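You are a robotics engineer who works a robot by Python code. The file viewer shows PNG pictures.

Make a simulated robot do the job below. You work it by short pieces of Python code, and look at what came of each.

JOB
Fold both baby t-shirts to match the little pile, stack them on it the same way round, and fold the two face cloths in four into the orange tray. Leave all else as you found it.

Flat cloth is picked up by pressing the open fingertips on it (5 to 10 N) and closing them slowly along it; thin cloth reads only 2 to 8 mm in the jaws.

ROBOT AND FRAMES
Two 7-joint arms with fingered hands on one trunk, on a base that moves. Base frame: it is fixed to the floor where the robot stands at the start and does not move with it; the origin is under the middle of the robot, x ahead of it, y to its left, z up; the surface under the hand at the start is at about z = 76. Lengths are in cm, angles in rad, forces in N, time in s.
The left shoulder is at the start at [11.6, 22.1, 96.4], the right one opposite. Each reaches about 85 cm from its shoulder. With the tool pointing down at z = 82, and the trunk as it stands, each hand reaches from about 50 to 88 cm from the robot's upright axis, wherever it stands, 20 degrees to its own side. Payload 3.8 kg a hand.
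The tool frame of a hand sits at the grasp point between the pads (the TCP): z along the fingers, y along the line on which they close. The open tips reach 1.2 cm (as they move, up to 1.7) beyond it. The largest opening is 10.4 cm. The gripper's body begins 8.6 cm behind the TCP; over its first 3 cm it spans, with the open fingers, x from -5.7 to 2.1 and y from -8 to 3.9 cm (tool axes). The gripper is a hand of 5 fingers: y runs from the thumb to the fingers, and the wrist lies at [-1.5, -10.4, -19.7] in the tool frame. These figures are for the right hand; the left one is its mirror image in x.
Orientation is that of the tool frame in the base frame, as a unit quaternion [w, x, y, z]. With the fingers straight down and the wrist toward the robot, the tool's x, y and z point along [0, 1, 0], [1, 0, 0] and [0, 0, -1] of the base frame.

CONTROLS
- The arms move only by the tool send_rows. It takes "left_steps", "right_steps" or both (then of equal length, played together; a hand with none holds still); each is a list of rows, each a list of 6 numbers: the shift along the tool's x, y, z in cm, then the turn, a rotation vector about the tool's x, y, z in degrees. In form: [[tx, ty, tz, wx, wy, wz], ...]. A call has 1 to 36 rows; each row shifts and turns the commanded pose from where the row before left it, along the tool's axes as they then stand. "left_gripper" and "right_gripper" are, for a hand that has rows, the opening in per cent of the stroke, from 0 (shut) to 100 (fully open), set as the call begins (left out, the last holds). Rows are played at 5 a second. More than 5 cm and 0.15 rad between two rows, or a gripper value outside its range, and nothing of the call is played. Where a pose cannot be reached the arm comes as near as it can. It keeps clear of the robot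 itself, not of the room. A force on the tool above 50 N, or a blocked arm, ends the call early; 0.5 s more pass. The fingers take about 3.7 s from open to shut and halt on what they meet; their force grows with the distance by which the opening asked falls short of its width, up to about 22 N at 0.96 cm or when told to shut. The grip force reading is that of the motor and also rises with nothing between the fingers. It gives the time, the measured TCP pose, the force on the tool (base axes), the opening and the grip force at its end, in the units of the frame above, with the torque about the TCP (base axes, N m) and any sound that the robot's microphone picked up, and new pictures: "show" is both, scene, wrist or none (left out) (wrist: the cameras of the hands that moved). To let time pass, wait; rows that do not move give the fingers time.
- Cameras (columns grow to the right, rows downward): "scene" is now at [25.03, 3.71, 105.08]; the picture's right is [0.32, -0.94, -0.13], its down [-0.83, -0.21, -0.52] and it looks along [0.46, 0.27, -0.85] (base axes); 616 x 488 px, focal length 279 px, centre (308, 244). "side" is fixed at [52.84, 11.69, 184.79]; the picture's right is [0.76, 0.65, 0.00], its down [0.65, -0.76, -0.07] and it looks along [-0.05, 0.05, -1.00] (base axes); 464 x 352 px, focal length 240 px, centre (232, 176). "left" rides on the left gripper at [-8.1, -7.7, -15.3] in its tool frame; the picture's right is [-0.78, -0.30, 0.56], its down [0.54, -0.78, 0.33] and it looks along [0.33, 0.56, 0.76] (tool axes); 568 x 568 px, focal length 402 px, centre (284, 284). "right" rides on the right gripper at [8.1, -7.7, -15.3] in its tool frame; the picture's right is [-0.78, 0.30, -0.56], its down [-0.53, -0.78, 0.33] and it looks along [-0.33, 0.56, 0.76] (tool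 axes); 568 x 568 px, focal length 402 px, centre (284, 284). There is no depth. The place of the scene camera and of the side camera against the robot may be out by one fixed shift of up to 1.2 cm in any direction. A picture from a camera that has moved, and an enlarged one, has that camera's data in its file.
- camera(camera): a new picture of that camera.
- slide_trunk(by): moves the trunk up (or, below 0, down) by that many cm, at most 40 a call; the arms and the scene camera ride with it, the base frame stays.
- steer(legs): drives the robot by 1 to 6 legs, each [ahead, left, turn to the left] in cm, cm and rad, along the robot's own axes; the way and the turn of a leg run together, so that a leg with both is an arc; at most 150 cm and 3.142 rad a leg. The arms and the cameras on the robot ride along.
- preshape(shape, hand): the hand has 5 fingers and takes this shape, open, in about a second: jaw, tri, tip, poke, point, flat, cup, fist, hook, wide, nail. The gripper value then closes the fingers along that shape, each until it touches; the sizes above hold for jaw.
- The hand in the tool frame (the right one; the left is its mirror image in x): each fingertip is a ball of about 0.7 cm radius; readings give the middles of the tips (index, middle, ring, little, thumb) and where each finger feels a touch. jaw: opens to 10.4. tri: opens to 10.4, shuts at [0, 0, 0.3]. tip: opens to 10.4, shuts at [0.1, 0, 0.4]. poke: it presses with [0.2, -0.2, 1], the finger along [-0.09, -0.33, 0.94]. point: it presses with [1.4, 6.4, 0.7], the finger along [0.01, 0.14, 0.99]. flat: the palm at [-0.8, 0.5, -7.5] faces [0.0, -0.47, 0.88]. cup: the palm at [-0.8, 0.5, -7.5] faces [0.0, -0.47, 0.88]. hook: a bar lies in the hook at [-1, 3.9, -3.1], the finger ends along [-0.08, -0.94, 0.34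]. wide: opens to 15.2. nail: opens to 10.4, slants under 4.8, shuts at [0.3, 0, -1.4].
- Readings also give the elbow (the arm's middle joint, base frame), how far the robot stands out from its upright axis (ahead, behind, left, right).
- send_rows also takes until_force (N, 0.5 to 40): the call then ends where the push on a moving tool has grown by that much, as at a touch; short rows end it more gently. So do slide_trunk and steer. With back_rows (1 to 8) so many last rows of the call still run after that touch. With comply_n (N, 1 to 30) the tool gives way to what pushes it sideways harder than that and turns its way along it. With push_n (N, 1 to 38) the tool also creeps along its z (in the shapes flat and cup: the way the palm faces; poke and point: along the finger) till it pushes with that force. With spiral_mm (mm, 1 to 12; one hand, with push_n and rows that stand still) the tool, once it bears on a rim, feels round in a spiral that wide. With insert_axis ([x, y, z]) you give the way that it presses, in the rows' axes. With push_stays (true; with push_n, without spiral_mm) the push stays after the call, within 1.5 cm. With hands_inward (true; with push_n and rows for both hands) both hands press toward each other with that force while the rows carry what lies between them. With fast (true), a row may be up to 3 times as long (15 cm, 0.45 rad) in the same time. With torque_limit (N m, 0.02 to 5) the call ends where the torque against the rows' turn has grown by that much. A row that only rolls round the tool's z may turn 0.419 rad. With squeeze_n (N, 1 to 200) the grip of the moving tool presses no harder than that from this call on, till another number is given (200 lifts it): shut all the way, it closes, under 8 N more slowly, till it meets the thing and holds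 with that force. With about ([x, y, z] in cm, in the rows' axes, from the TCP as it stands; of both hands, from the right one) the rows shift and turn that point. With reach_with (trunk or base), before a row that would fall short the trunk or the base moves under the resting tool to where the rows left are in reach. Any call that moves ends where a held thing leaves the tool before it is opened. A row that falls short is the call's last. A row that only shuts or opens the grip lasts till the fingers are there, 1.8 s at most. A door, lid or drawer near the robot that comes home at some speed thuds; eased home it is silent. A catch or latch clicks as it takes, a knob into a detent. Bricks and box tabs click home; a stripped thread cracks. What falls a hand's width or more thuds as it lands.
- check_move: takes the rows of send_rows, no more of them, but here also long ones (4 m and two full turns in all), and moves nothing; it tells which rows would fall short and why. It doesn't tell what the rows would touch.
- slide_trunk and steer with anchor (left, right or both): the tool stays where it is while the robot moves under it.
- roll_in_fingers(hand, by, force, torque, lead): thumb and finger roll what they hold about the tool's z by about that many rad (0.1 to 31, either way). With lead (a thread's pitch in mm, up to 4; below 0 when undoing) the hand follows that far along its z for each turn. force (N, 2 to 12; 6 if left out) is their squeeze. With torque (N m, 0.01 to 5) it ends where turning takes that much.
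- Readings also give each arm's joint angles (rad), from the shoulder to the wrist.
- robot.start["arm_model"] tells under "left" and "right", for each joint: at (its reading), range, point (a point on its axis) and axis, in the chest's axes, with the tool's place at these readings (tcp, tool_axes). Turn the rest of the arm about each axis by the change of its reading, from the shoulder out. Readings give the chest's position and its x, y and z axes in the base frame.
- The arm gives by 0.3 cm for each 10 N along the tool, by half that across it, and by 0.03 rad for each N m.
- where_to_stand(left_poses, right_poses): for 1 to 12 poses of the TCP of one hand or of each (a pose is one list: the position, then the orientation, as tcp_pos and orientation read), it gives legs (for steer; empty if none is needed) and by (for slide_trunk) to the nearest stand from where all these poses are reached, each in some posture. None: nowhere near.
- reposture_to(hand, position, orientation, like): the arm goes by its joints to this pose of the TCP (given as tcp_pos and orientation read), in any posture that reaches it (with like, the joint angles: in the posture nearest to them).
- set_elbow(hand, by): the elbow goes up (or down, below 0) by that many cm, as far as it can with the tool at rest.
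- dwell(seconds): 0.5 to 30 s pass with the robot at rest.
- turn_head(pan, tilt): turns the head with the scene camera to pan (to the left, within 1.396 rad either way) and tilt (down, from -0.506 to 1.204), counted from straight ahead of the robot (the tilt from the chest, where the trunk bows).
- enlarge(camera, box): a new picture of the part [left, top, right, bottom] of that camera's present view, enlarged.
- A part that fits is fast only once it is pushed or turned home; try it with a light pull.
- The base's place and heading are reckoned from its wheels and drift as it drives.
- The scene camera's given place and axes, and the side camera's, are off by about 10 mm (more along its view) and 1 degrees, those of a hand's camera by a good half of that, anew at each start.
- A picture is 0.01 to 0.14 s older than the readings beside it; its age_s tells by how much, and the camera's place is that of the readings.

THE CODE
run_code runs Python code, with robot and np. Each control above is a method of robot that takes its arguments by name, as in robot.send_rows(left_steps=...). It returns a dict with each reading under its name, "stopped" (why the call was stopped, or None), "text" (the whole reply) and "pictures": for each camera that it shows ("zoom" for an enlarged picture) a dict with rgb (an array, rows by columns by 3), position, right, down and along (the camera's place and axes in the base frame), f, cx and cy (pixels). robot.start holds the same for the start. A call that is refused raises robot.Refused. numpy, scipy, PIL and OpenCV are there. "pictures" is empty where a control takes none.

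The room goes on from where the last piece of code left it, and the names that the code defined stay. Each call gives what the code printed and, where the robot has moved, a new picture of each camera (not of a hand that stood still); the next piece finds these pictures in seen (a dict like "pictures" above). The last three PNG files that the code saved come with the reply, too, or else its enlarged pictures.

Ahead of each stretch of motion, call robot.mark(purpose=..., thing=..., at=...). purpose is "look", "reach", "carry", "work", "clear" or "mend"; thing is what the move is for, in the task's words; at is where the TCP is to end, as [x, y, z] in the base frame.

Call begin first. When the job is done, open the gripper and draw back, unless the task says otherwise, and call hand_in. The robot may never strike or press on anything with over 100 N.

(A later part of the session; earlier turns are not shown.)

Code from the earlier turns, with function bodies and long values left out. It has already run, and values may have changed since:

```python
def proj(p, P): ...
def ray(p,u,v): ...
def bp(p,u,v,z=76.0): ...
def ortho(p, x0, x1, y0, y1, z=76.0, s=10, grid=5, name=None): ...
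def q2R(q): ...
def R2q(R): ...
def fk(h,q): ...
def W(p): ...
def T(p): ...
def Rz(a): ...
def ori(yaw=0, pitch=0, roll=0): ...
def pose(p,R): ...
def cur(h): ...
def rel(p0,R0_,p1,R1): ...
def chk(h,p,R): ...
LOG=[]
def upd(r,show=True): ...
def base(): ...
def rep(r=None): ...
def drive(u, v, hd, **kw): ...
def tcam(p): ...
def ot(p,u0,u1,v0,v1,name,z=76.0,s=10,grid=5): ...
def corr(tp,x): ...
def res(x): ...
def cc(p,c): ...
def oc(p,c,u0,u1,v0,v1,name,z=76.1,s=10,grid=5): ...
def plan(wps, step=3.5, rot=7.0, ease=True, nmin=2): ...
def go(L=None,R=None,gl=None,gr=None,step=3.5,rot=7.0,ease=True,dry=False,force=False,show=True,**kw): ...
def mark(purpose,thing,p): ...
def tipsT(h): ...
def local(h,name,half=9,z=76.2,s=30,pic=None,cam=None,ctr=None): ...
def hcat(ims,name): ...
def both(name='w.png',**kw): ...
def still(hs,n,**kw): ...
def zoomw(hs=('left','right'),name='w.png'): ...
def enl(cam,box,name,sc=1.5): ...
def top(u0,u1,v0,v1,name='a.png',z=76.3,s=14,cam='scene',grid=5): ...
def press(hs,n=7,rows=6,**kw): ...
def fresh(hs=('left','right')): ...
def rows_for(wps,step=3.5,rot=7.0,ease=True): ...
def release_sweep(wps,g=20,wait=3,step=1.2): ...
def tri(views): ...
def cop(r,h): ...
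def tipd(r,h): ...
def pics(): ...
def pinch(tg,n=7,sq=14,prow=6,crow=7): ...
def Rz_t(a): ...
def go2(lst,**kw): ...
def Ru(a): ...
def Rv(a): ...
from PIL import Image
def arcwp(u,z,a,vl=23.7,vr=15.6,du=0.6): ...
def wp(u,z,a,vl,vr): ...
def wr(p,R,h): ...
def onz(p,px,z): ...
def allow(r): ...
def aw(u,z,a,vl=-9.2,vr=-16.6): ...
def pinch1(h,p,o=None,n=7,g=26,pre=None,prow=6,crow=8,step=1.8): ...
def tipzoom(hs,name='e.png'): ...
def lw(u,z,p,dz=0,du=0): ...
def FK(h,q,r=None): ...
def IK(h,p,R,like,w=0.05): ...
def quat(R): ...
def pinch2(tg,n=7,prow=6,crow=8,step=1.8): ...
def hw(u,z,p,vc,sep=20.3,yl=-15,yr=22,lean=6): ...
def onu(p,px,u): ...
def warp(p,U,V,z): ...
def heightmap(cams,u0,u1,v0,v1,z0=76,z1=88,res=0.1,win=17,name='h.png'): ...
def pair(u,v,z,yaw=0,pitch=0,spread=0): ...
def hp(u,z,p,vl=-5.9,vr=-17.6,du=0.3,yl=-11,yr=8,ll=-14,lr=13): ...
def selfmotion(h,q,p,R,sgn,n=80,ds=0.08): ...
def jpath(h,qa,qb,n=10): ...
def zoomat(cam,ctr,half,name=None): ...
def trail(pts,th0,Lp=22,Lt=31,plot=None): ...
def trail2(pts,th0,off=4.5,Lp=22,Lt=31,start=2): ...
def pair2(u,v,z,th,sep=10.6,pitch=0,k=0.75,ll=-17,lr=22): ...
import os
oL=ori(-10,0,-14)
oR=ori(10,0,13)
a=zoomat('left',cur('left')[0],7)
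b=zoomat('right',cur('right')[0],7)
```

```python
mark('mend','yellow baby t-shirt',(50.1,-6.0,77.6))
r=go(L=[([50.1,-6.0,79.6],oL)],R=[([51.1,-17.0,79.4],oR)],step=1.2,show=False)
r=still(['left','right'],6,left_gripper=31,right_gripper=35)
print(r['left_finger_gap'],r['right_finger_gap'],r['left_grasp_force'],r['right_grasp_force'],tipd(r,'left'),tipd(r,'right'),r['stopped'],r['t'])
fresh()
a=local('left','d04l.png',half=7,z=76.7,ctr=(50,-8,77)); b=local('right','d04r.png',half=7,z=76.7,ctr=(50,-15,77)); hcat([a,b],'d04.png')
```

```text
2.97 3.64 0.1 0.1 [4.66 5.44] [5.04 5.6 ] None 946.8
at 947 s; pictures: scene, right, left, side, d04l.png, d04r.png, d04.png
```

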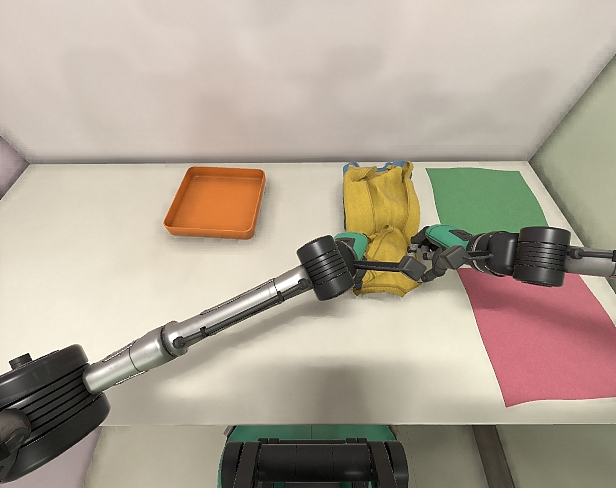

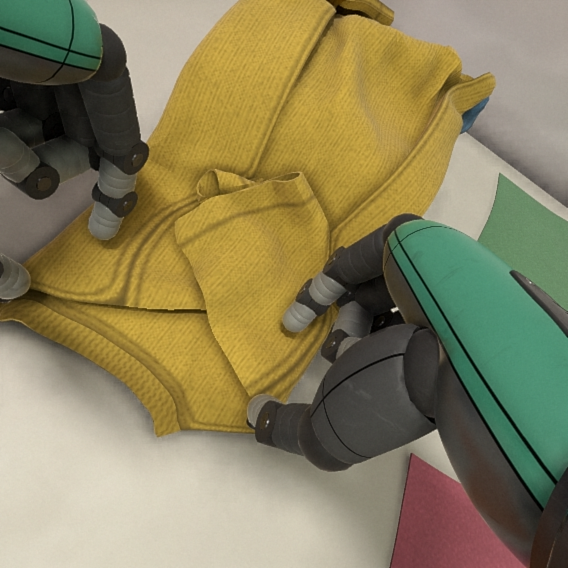

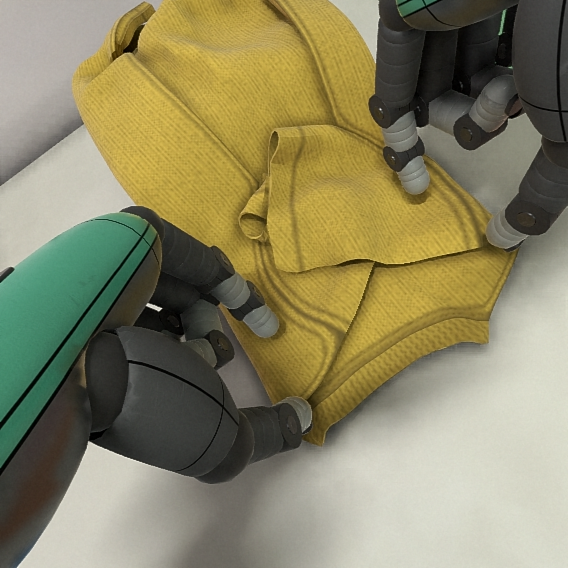

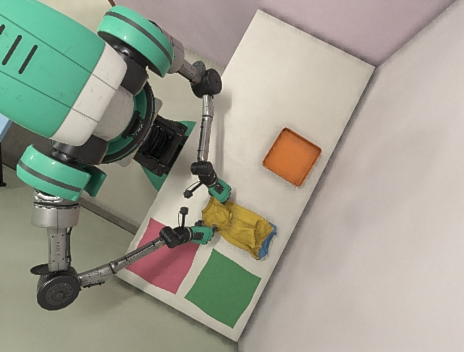

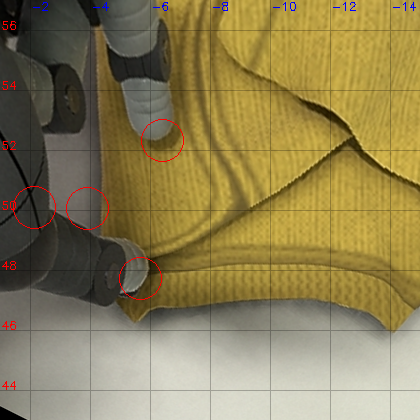

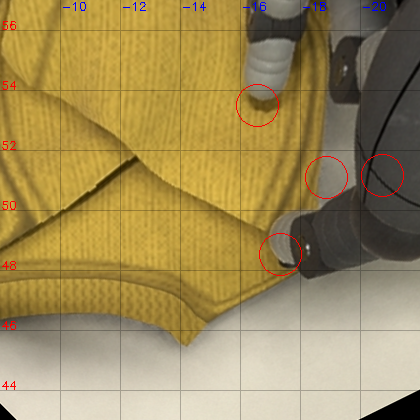

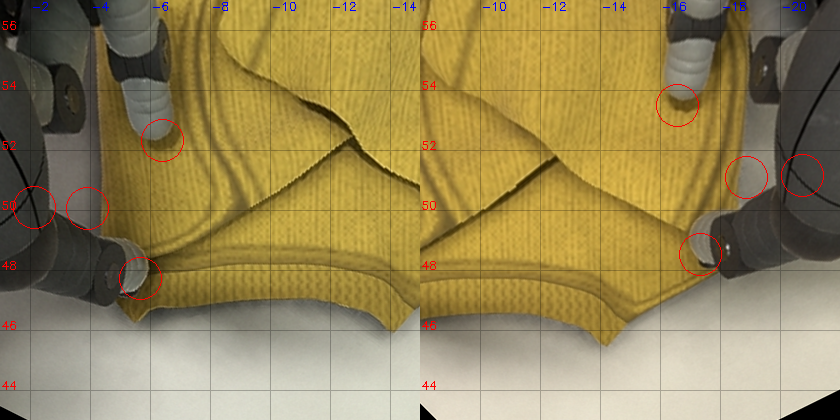

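```python
mark('reach','yellow baby t-shirt',(50.4,-6.0,77.5))
r=go(L=[([50.4,-5.9,78.0],oL)],R=[([51.4,-17.0,77.9],oR)],step=1.2,show=False)
print(r['left_finger_gap'],r['right_finger_gap'],r['left_grasp_force'],r['right_grasp_force'],r['stopped'])
r=press(['left','right'],7,4)
print(r['left_finger_gap'],r['right_finger_gap'],r['left_grasp_force'],r['right_grasp_force'],r['stopped'],r['left_ft_force'],r['right_ft_force'],tipd(r,'left'),tipd(r,'right'))
if not r['stopped'] and min(tipd(r,'left')[0],tipd(r,'right')[0])>4:
    r=still(['left','right'],9,push_n=7,left_gripper=0,right_gripper=0)
    for h in ('left','right'): print(h,'shut d',tipd(r,h),'gap',r[h+'_finger_gap'],'gf',r[h+'_grasp_force'],cur(h)[0].round(1),r['t'],r['stopped'])
fresh()
a=zoomat('left',cur('left')[0],7); b=zoomat('right',cur('right')[0],7)
hcat([Image.fromarray(a['rgb']),Image.fromarray(b['rgb'])],'d05.png')
```

```text
2.97 3.64 0.0 0.0 None
3.33 3.49 0.1 0.1 None [0.3, 0.7, 4.3] [0.4, -1.4, 8.6] [4.66 5.44] [4.98 5.6 ]
left shut d [1.56 6.36] gap 0.0 gf 22.2 [50.4 -6.1 77.5] 953.4 None
right shut d [1.8  6.18] gap 0.0 gf 22.3 [ 51.4 -16.7  77.4] 953.4 None
at 953 s; pictures: scene, right, left, side, d05.png
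```

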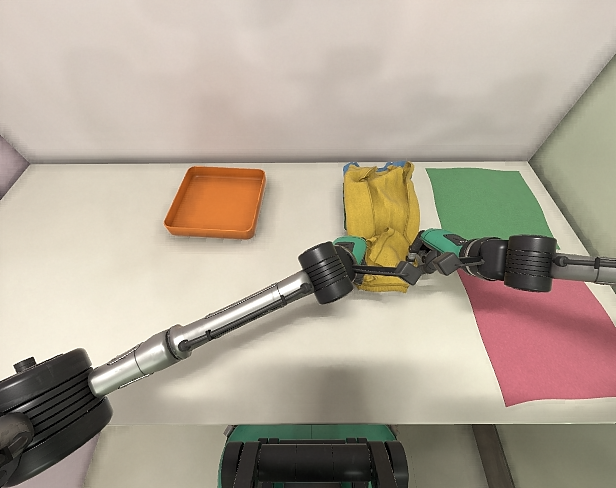

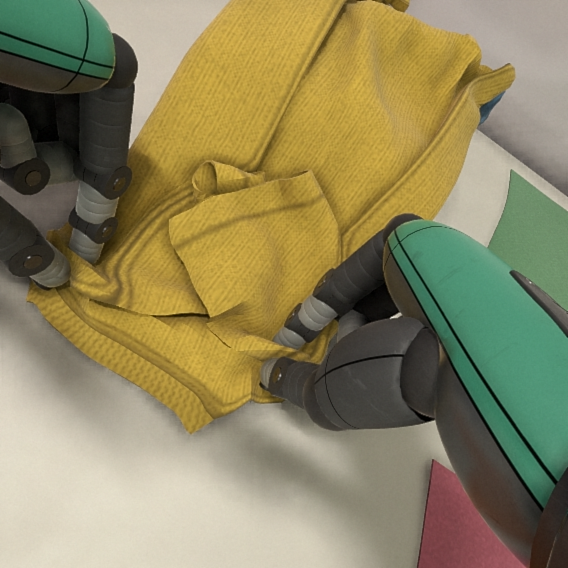

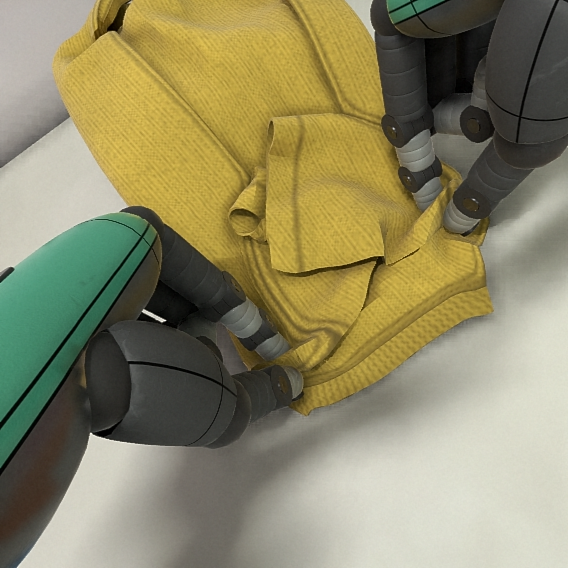

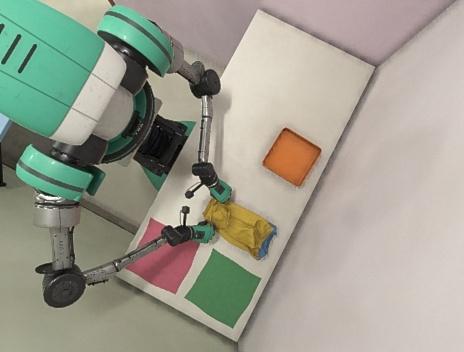

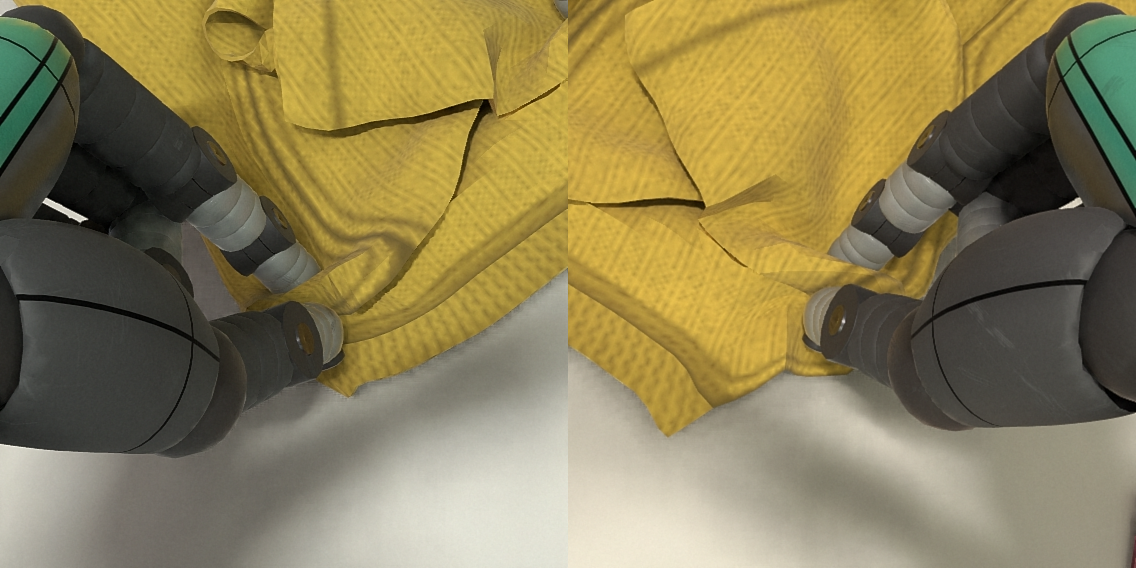

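```python
mark('work','yellow baby t-shirt',(63,-5.9,95.6))
k=dict(vl=-5.9,vr=-17.1,yl=-11,yr=8)
r=go2([hp(51.0,81,2,du=-0.5,**k),hp(50.8,86,7,du=-0.5,**k),hp(53,91.8,13,du=-0.4,**k),hp(57.5,95,18,du=-0.2,**k),hp(63,95.6,22,du=0,**k)],step=2.0)
if r: print(tipd(r,'left'),tipd(r,'right'),r['left_ft_force'],r['right_ft_force'])
z=zoomat('scene',(66,-11.5,86),18,'d06.png')
```

```text
left tcp [63.1 -5.9 95.2] F [-0.  -0.1  0.8] gap 0.0 gf 22.1 elb [32. 31. 99.] q [ 0.8   0.27 -0.97  1.8   0.11 -1.11  0.99]
right tcp [ 63.1 -17.1  95.1] F [-1.1  0.7 -1. ] gap 0.0 gf 22.2 elb [ 24. -46. 119.] q [ 1.66  1.26 -1.91  2.05  0.44 -0.48  1.41]
t 956.8 base [8.7 3.1 0.2] chest [  8.3   3.  120.1]
[1.66 6.26] [1.56 6.18] [0.0, -0.1, 0.8] [-1.2, 0.5, -1.0]
at 957 s; pictures: scene, right, left, side, d06.png
```

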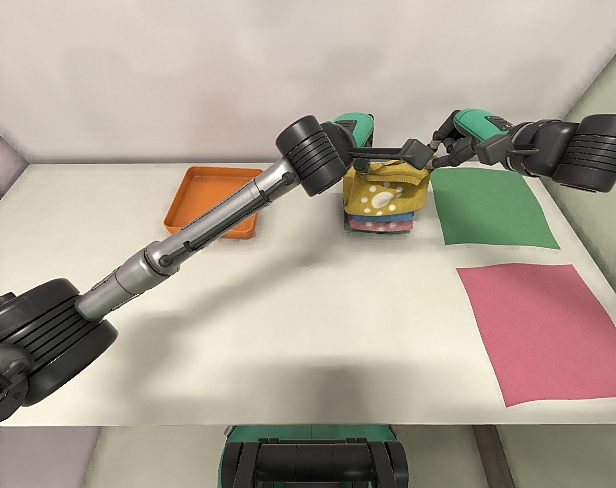

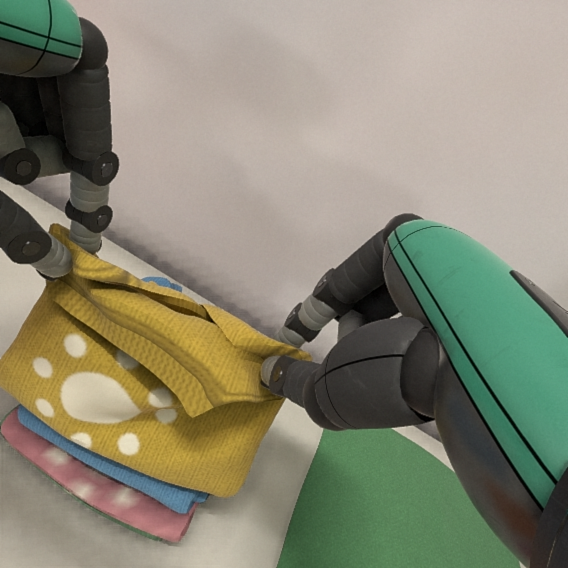

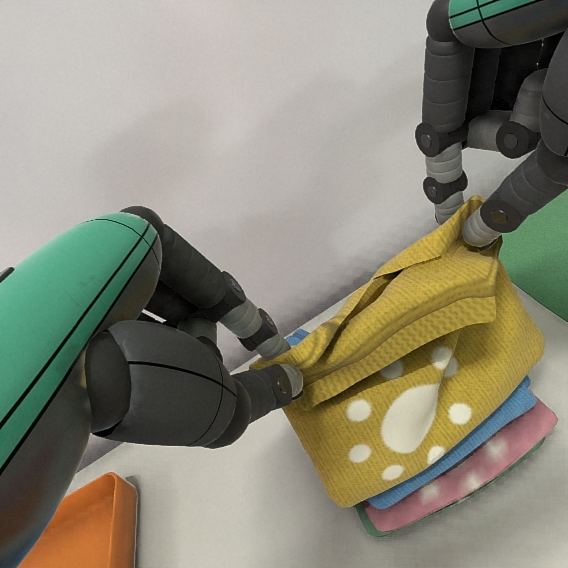

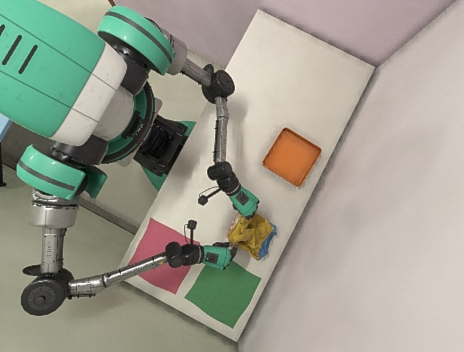

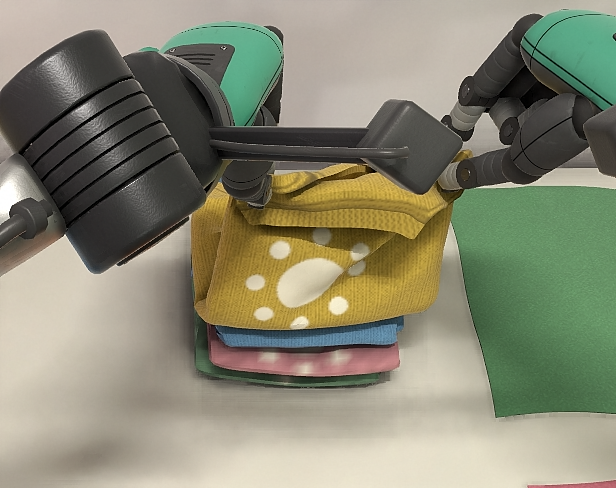

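```python
fresh()
pl=cc(seen['left'],'left'); pr=cc(seen['right'],'right')
print('R corner',tri([(pl,(543,357)),(pr,(235,495))]).round(1))
print('dot',tri([(pl,(459,413)),(pr,(128,444))]).round(1), tri([(pl,(393,472)),(pr,(45,409))]).round(1))
print('blue R',tri([(pl,(535,400)),(pr,(192,511))]).round(1))
mark('work','yellow baby t-shirt',(73.2,-5.9,89.5))
r=go2([hp(68.5,93.7,26,du=0.1,**k),hp(72.8,89.8,29,du=0.3,**k)],step=1.8)
if r: print(tipd(r,'left'),tipd(r,'right'),r['left_ft_force'],r['right_ft_force'],allow(r))
z=zoomat('scene',(66,-11.5,86),18,'d07.png')
```

```text
R corner [ 63.6 -20.2  81.7]
dot [ 61.3 -12.6  85.2] [60.7 -7.7 84.9]
blue R [ 62.5 -18.3  79.5]
left tcp [73.1 -5.9 89.7] F [-0.2 -0.5  0.6] gap 0.0 gf 21.9 elb [ 34.  27. 100.] q [ 0.85  0.16 -0.97  1.33 -0.01 -0.69  1.  ]
right tcp [ 72.5 -17.2  89.7] F [-0.9  1.1 -0.6] gap 0.0 gf 21.9 elb [ 29. -42. 113.] q [ 1.31  1.   -1.64  1.62  0.01 -0.32  1.68]
t 959.6 base [8.7 3.1 0.2] chest [  8.3   3.  120.1]
[1.66 6.26] [1.71 6.18] [-0.1, -0.5, 0.6] [-1.1, 0.9, -0.6] ['left : [0.698, -1.222]', 'right : [2.967, -5.585]']
at 960 s; pictures: scene, right, left, side, d07.png
```

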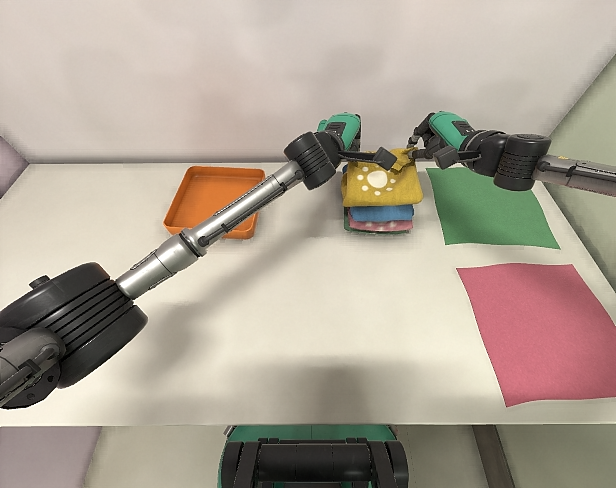

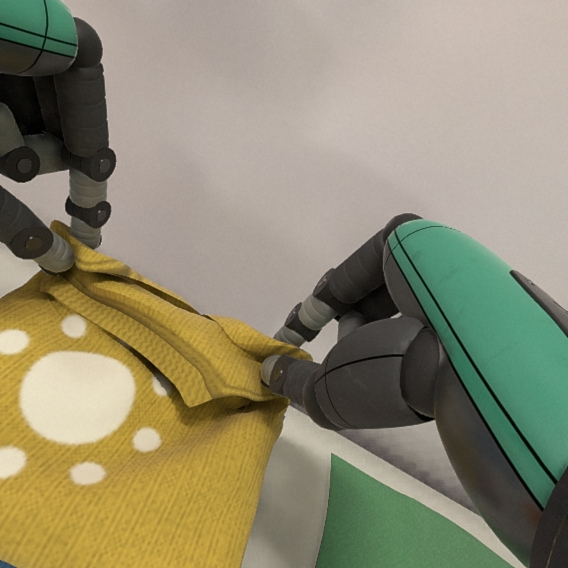

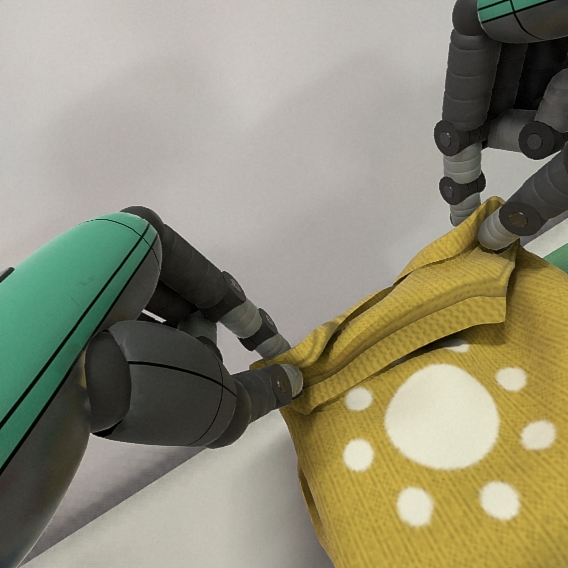

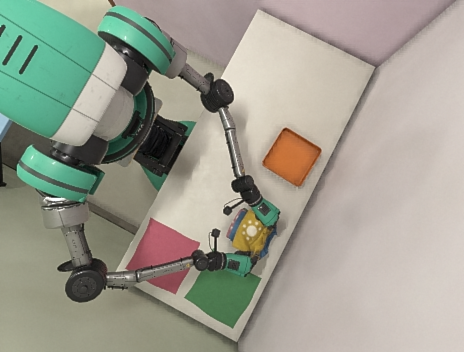

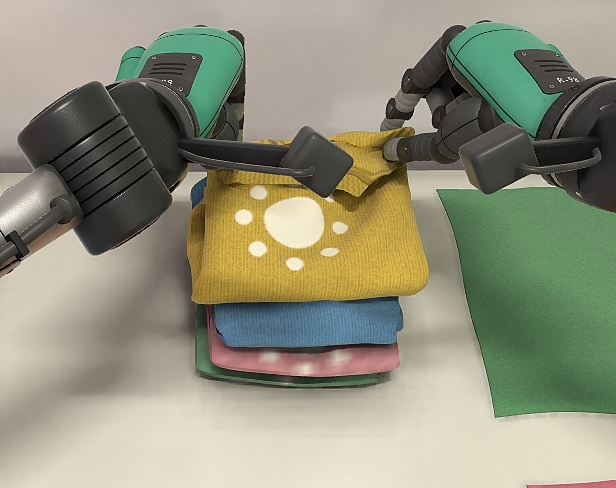

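```python
a=top(54,86,-28,4,'d08a.png',z=84,s=20,cam='side',grid=2)
b=top(54,86,-28,4,'d08b.png',z=84,s=20,cam='scene',grid=2)
hcat([Image.open('d08a.png'),Image.open('d08b.png')],'d08.png')
```

```text
at 960 s; pictures: d08a.png, d08b.png, d08.png
```

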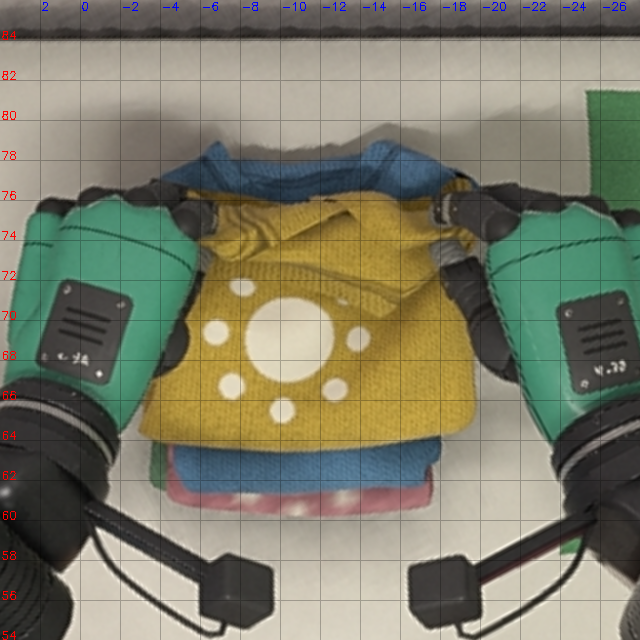

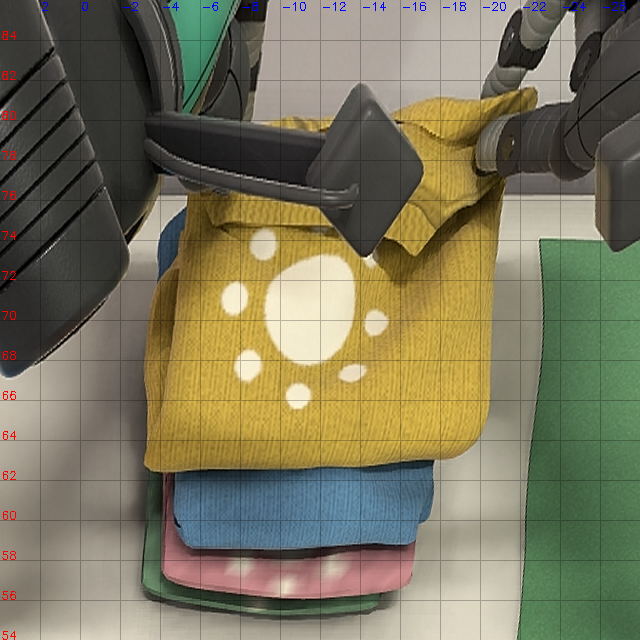

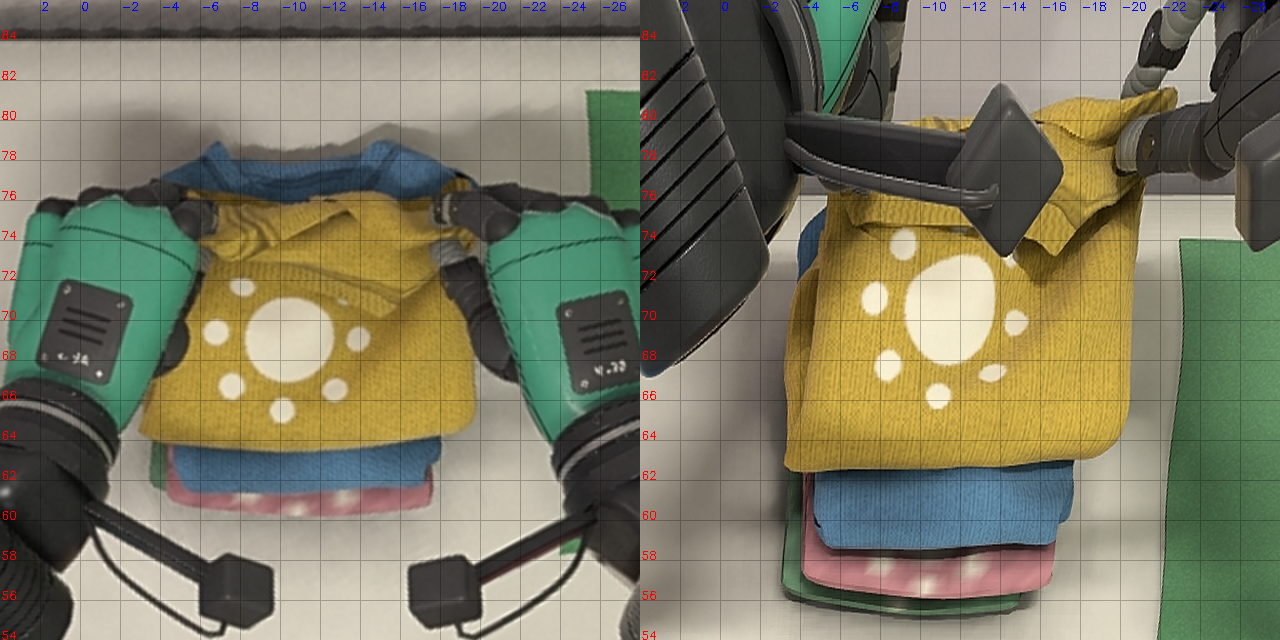

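```python
mark('work','yellow baby t-shirt',(72.6,-5.9,86.6))
r=go2([hp(72.4,86.6,30,du=0.3,**k)],step=1.0)
print(r['left_ft_force'],r['right_ft_force'],allow(r))
a=top(54,86,-28,4,'d09a.png',z=84,s=20,cam='side',grid=2)
z=zoomat('scene',(66,-11.5,86),18,'d09.png')
```

```text
left tcp [72.8 -5.9 86.6] F [ 0.2 -0.2  1.4] gap 0.0 gf 21.4 elb [32. 27. 98.] q [ 0.79  0.14 -0.96  1.28 -0.13 -0.6   1.05]
right tcp [ 72.1 -17.1  86.7] F [-0.9  1.  -0.6] gap 0.0 gf 22.6 elb [ 29. -41. 111.] q [ 1.14  0.97 -1.52  1.57 -0.22 -0.29  1.82]
t 961.2 base [8.7 3.1 0.2] chest [  8.2   3.  120.1]
[0.2, -0.2, 1.4] [-1.1, 0.8, -0.6] ['left : [1.745, -1.047]', 'right : [2.967, -5.411]']
at 961 s; pictures: scene, right, left, side, d09a.png, d09.png
```

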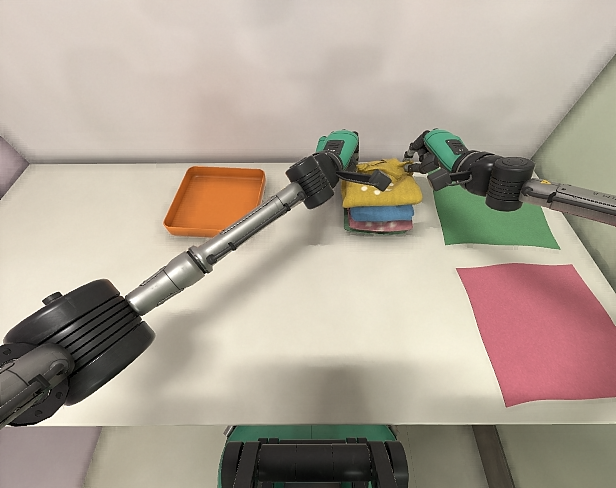

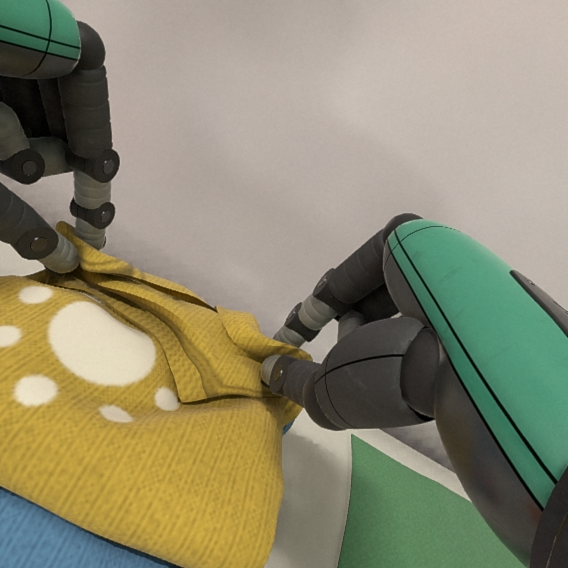

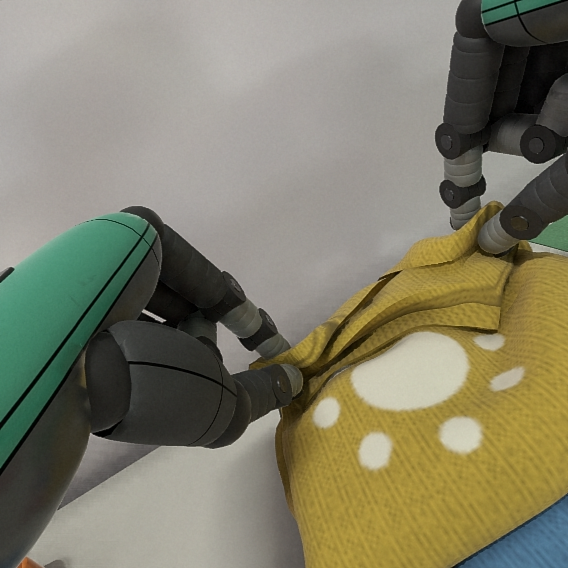

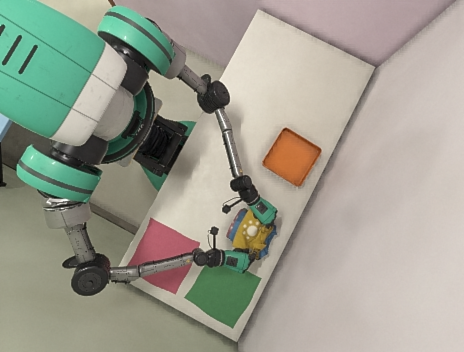

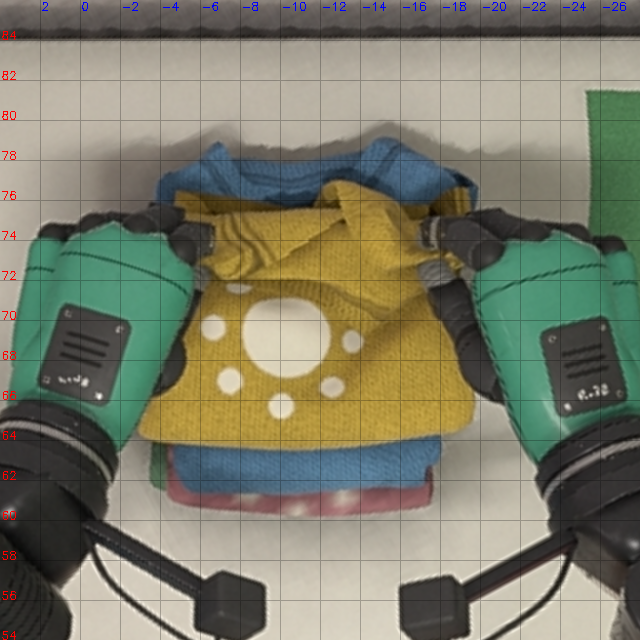

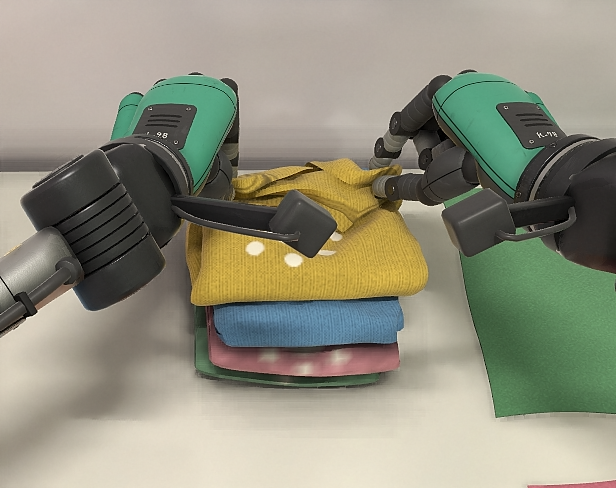

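```python
mark('work','yellow baby t-shirt',(74.5,-5.9,86.8))
r=go2([hp(74.2,86.8,30,du=0.3,**k)],step=1.0,show=False)
mark('clear','yellow baby t-shirt',(72,-0.5,93))
r=release_sweep({'left':[([74.6,-4.6,88.3],ori(-11,30,-14)),([72.5,-0.5,93],ori(-11,28,-14))],'right':[([74.0,-18.4,88.3],ori(8,30,13)),([72,-22,93],ori(8,28,13))]},g=22,wait=4,step=1.4)
a=top(54,86,-28,4,'d10a.png',z=84,s=20,cam='side',grid=2)
z=zoomat('scene',(68,-11.5,84),15,'d10.png')
```

```text
left tcp [72.6 -0.5 93. ] F [ 0.1 -0.   0.3] gap 2.41 gf 0.0 elb [ 33.  33. 101.] q [ 0.86  0.34 -0.95  1.52  0.14 -0.74  0.95]
right tcp [ 72.  -22.   92.9] F [-0.8  0.8 -0.8] gap 2.02 gf 0.0 elb [ 28. -44. 117.] q [ 1.54  1.11 -1.84  1.64  0.15 -0.21  1.64]
t 966.0 base [8.7 3.1 0.2] chest [  8.2   3.  120.1]
at 966 s; pictures: scene, right, left, side, d10a.png, d10.png
```

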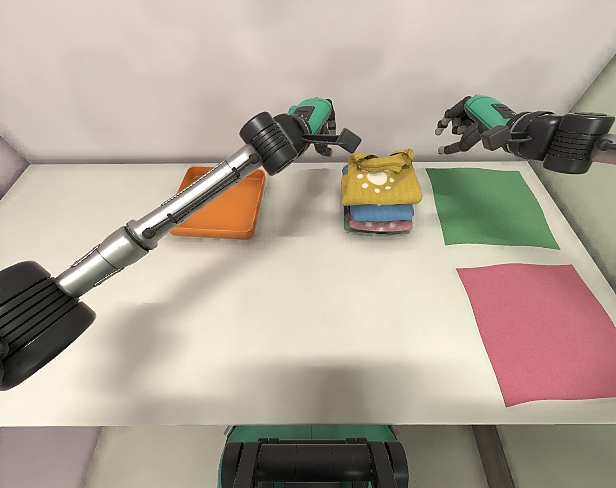

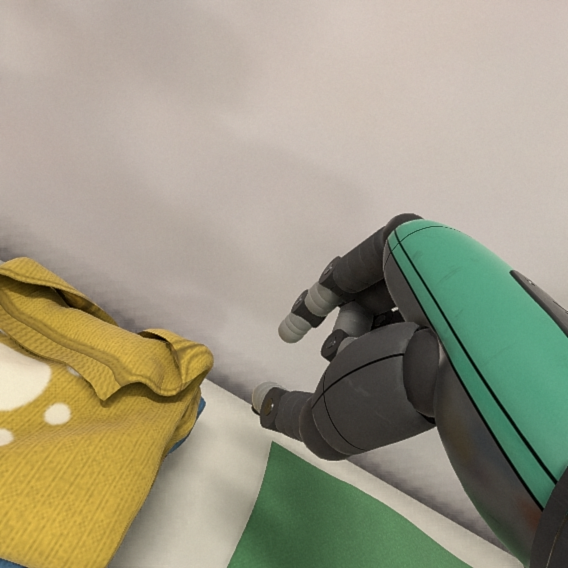

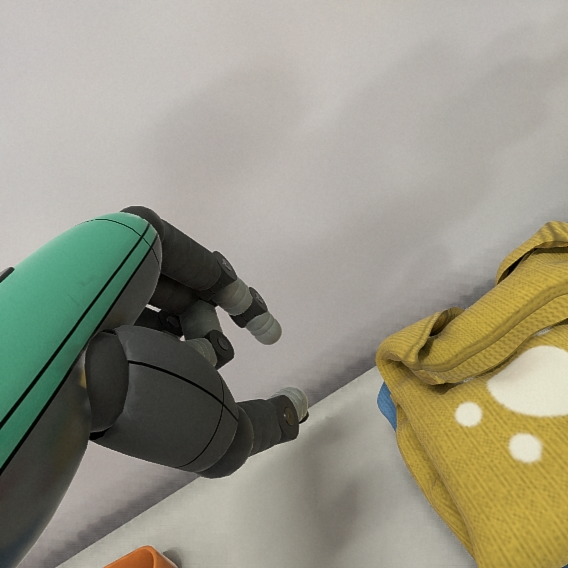

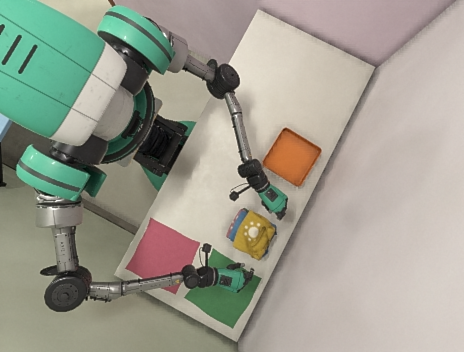

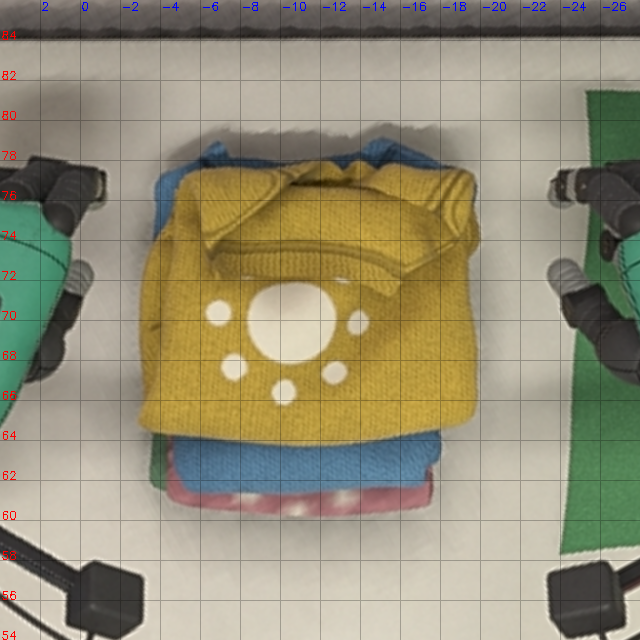

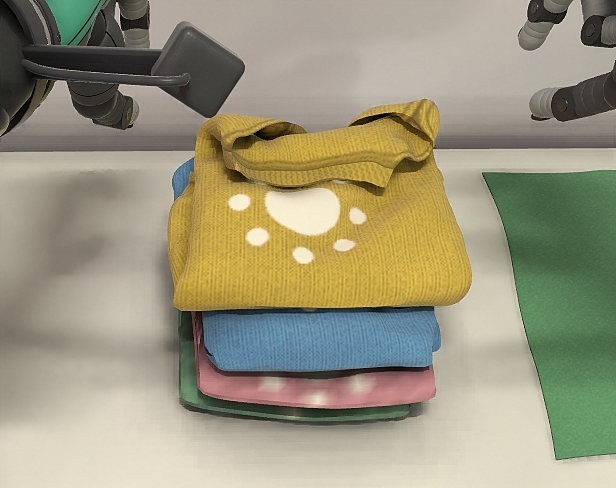

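```python
zs=zoomat('scene',(70,-11.5,85),11,'d11s.png')
zt=zoomat('side',(70,-11.5,85),11,'d11t.png')
print(zs['rgb'].shape,zt['rgb'].shape)
```

```text
(488, 616, 3) (352, 464, 3)
at 966 s; pictures: d11s.png, d11t.png
```

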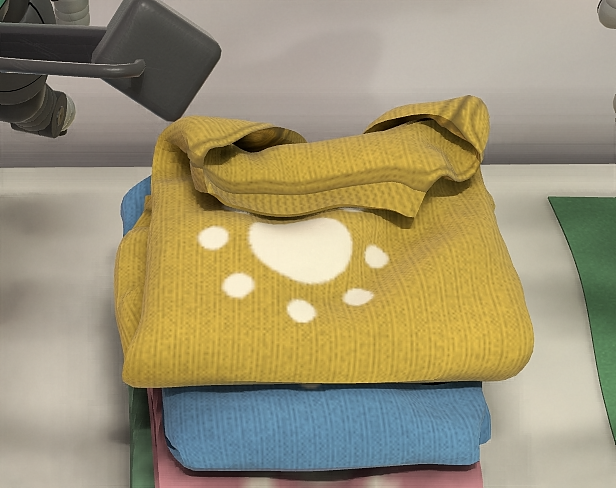

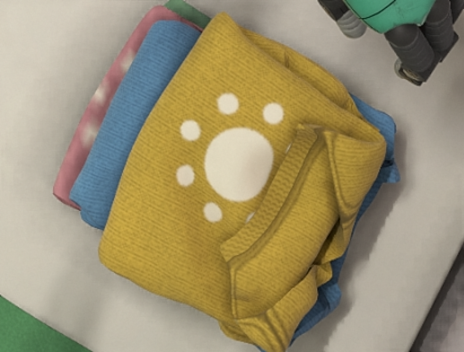

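```python
fresh()
pl=cc(seen['left'],'left'); pr=cc(seen['right'],'right')
for n,a,b in [('dot L',(213,238),(274,113)),('dot L2',(238,285),(228,103)),('dot near',(302,311),(190,130)),('dot R2',(359,296),(185,175)),('dot R',(376,257),(212,211)),('neck R',(415,217),(222,252)),('neck L',(226,207),(305,127))]:
    print(n,tri([(zs,a),(zt,b)]).round(1))
print('dotL',tri([(zs,(213,238)),(pl,(468,413))]).round(1),tri([(zt,(274,113)),(pl,(468,413))]).round(1))
print('dotL2',tri([(zs,(238,285)),(pl,(526,447))]).round(1))
print('dotR',tri([(zs,(376,257)),(pr,(58,413))]).round(1),tri([(zt,(212,211)),(pr,(58,413))]).round(1))
print('neckR',tri([(zs,(415,217)),(pr,(104,401))]).round(1))
```

```text
dot L [70.1 -7.1 85.4]
dot L2 [67.4 -7.8 85.3]
dot near [ 66.2 -10.4  85. ]
dot R2 [ 67.1 -12.9  84.9]
dot R [ 69.6 -14.   84.7]
neck R [ 71.1 -15.8  85.6]
neck L [72.  -7.4 85.4]
dotL [70.9 -7.5 84.5] [70.1 -6.9 85.8]
dotL2 [67.9 -8.2 84.7]
dotR [ 68.8 -14.   85.5] [ 69.7 -13.7  84.5]
neckR [ 69.8 -15.5  86.7]
at 966 s; pictures: none, as the robot has not moved
```

```python
oL=ori(-11,4,-14); oR=ori(8,4,13)
mark('reach','yellow baby t-shirt',(68.2,-6.3,84.5))
r=go(L=[([68.4,-5.2,90.5],ori(-11,10,-14)),([68.1,-6.0,87.0],oL)],R=[([68.2,-17.6,90.5],ori(8,10,13)),([67.8,-16.8,87.0],oR)],gl=25,gr=25,step=1.8)
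if r:
    print(tipd(r,'left'),tipd(r,'right'),allow(r))
    fresh()
    a=local('left','d12l.png',half=8,z=85,ctr=(70,-8,85)); b=local('right','d12r.png',half=8,z=85,ctr=(70,-15,85)); hcat([a,b],'d12.png')
```

```text
left tcp [68. -6. 87.] F [-0.1 -0.4  0.4] gap 2.56 gf 0.0 elb [ 36.  27. 102.] q [ 0.98  0.14 -1.03  1.3   0.47 -1.04  0.85]
right tcp [ 67.8 -16.8  87. ] F [-0.6  0.7 -0.4] gap 2.23 gf 0.1 elb [ 33. -39. 122.] q [ 1.87  0.85 -2.28  1.61  1.15 -0.34  1.06]
t 968.6 base [8.7 3.1 0.2] chest [  8.3   3.  120. ]
[4.08 5.46] [4.09 5.23] ['left : [1.396, -1.222]', 'right : [2.443, 0.0]']
at 969 s; pictures: scene, right, left, side, d12l.png, d12r.png, d12.png
```

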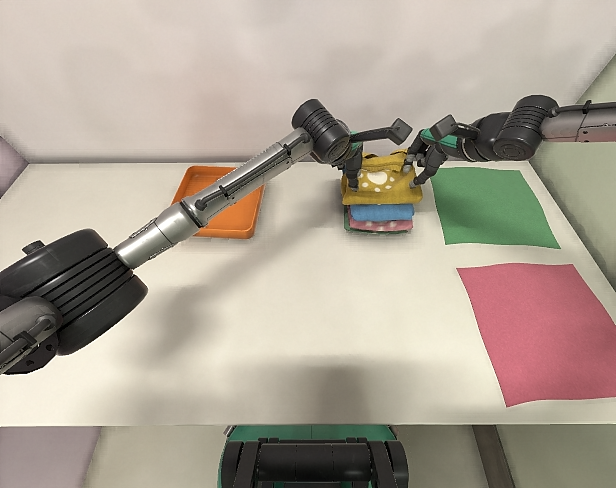

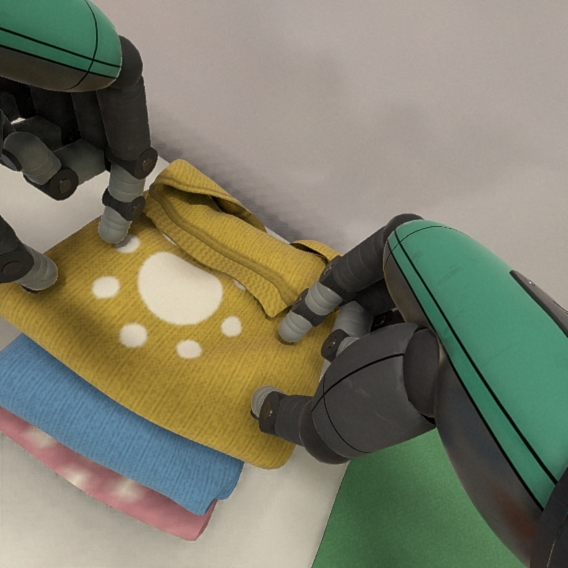

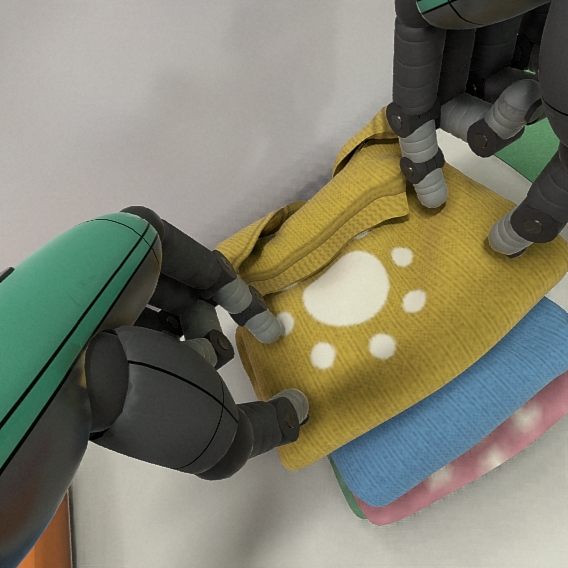

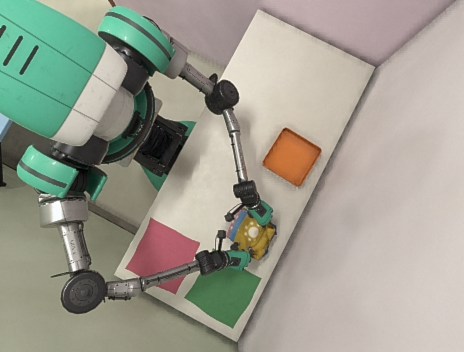

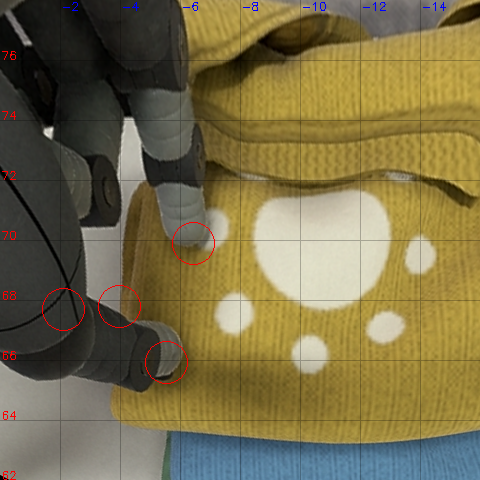

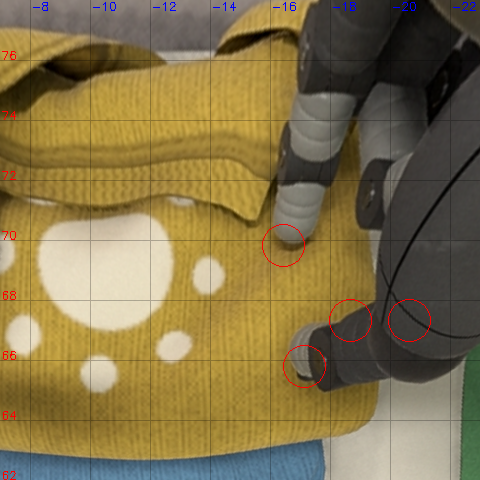

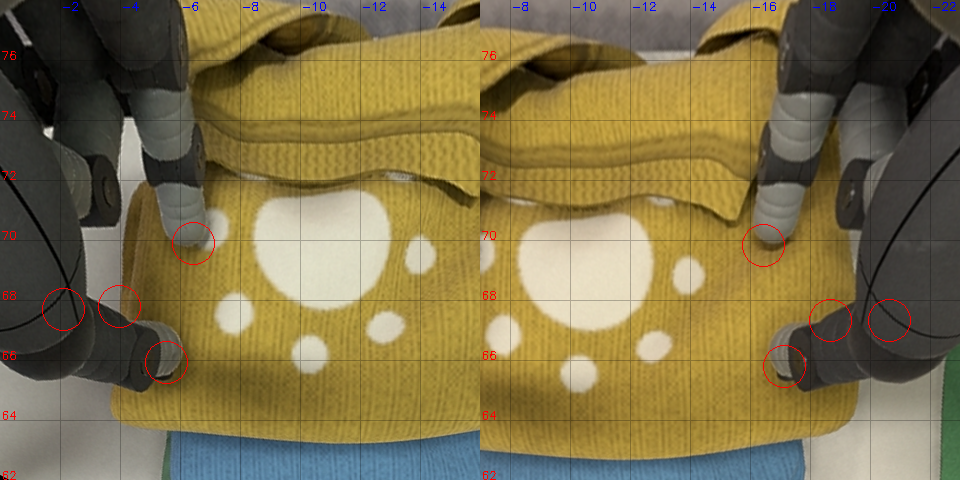

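```python
r=go(L=[([68.0,-6.1,85.0],oL)],R=[([67.7,-16.7,85.0],oR)],step=1.2,show=False)
print(r['left_ft_force'],r['right_ft_force'],r['stopped'],tipd(r,'left'),tipd(r,'right'))
r=press(['left','right'],5,7)
print(r['stopped'],r['left_ft_force'],r['right_ft_force'],tipd(r,'left'),tipd(r,'right'),cur('left')[0].round(1),cur('right')[0].round(1),allow(r))
if min(r['left_ft_force'][2],r['right_ft_force'][2])<3:
    r=press(['left','right'],5,4)
    print(r['stopped'],r['left_ft_force'],r['right_ft_force'],tipd(r,'left'),tipd(r,'right'),cur('left')[0].round(1),cur('right')[0].round(1),allow(r))
if not r['stopped'] and min(tipd(r,'left')[0],tipd(r,'right')[0])>3.4:
    r=still(['left','right'],8,push_n=5,left_gripper=0,right_gripper=0)
    for h in ('left','right'): print(h,'shut d',tipd(r,h),'gap',r[h+'_finger_gap'],'gf',r[h+'_grasp_force'],cur(h)[0].round(1),r['t'],r['stopped'])
```

```text
[-0.3, -0.2, 1.2] [-0.4, 0.4, -0.2] None [4.01 5.45] [4.09 5.23]
None [0.0, -0.2, 1.3] [-0.5, 0.4, 0.3] [4.01 5.45] [3.95 5.23] [68.1 -6.2 84.4] [ 67.7 -16.4  83.5] ['left : [1.222, -1.222]', 'right : [2.269, 0.0]']
None [-0.1, 0.1, 2.0] [-0.8, 0.0, 1.4] [4.07 5.45] [4.14 5.24] [68.1 -6.3 84. ] [ 67.7 -16.1  82.8] ['left : [1.222, -1.222]', 'right : [2.269, 0.0]']
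left shut d [1.3  6.21] gap 0.0 gf 22.5 [68.1 -6.5 83.3] 978.6 None
right shut d [2.07 5.68] gap 0.0 gf 22.1 [ 67.7 -16.   81.8] 978.6 None
at 979 s; pictures: scene, right, left, side
```

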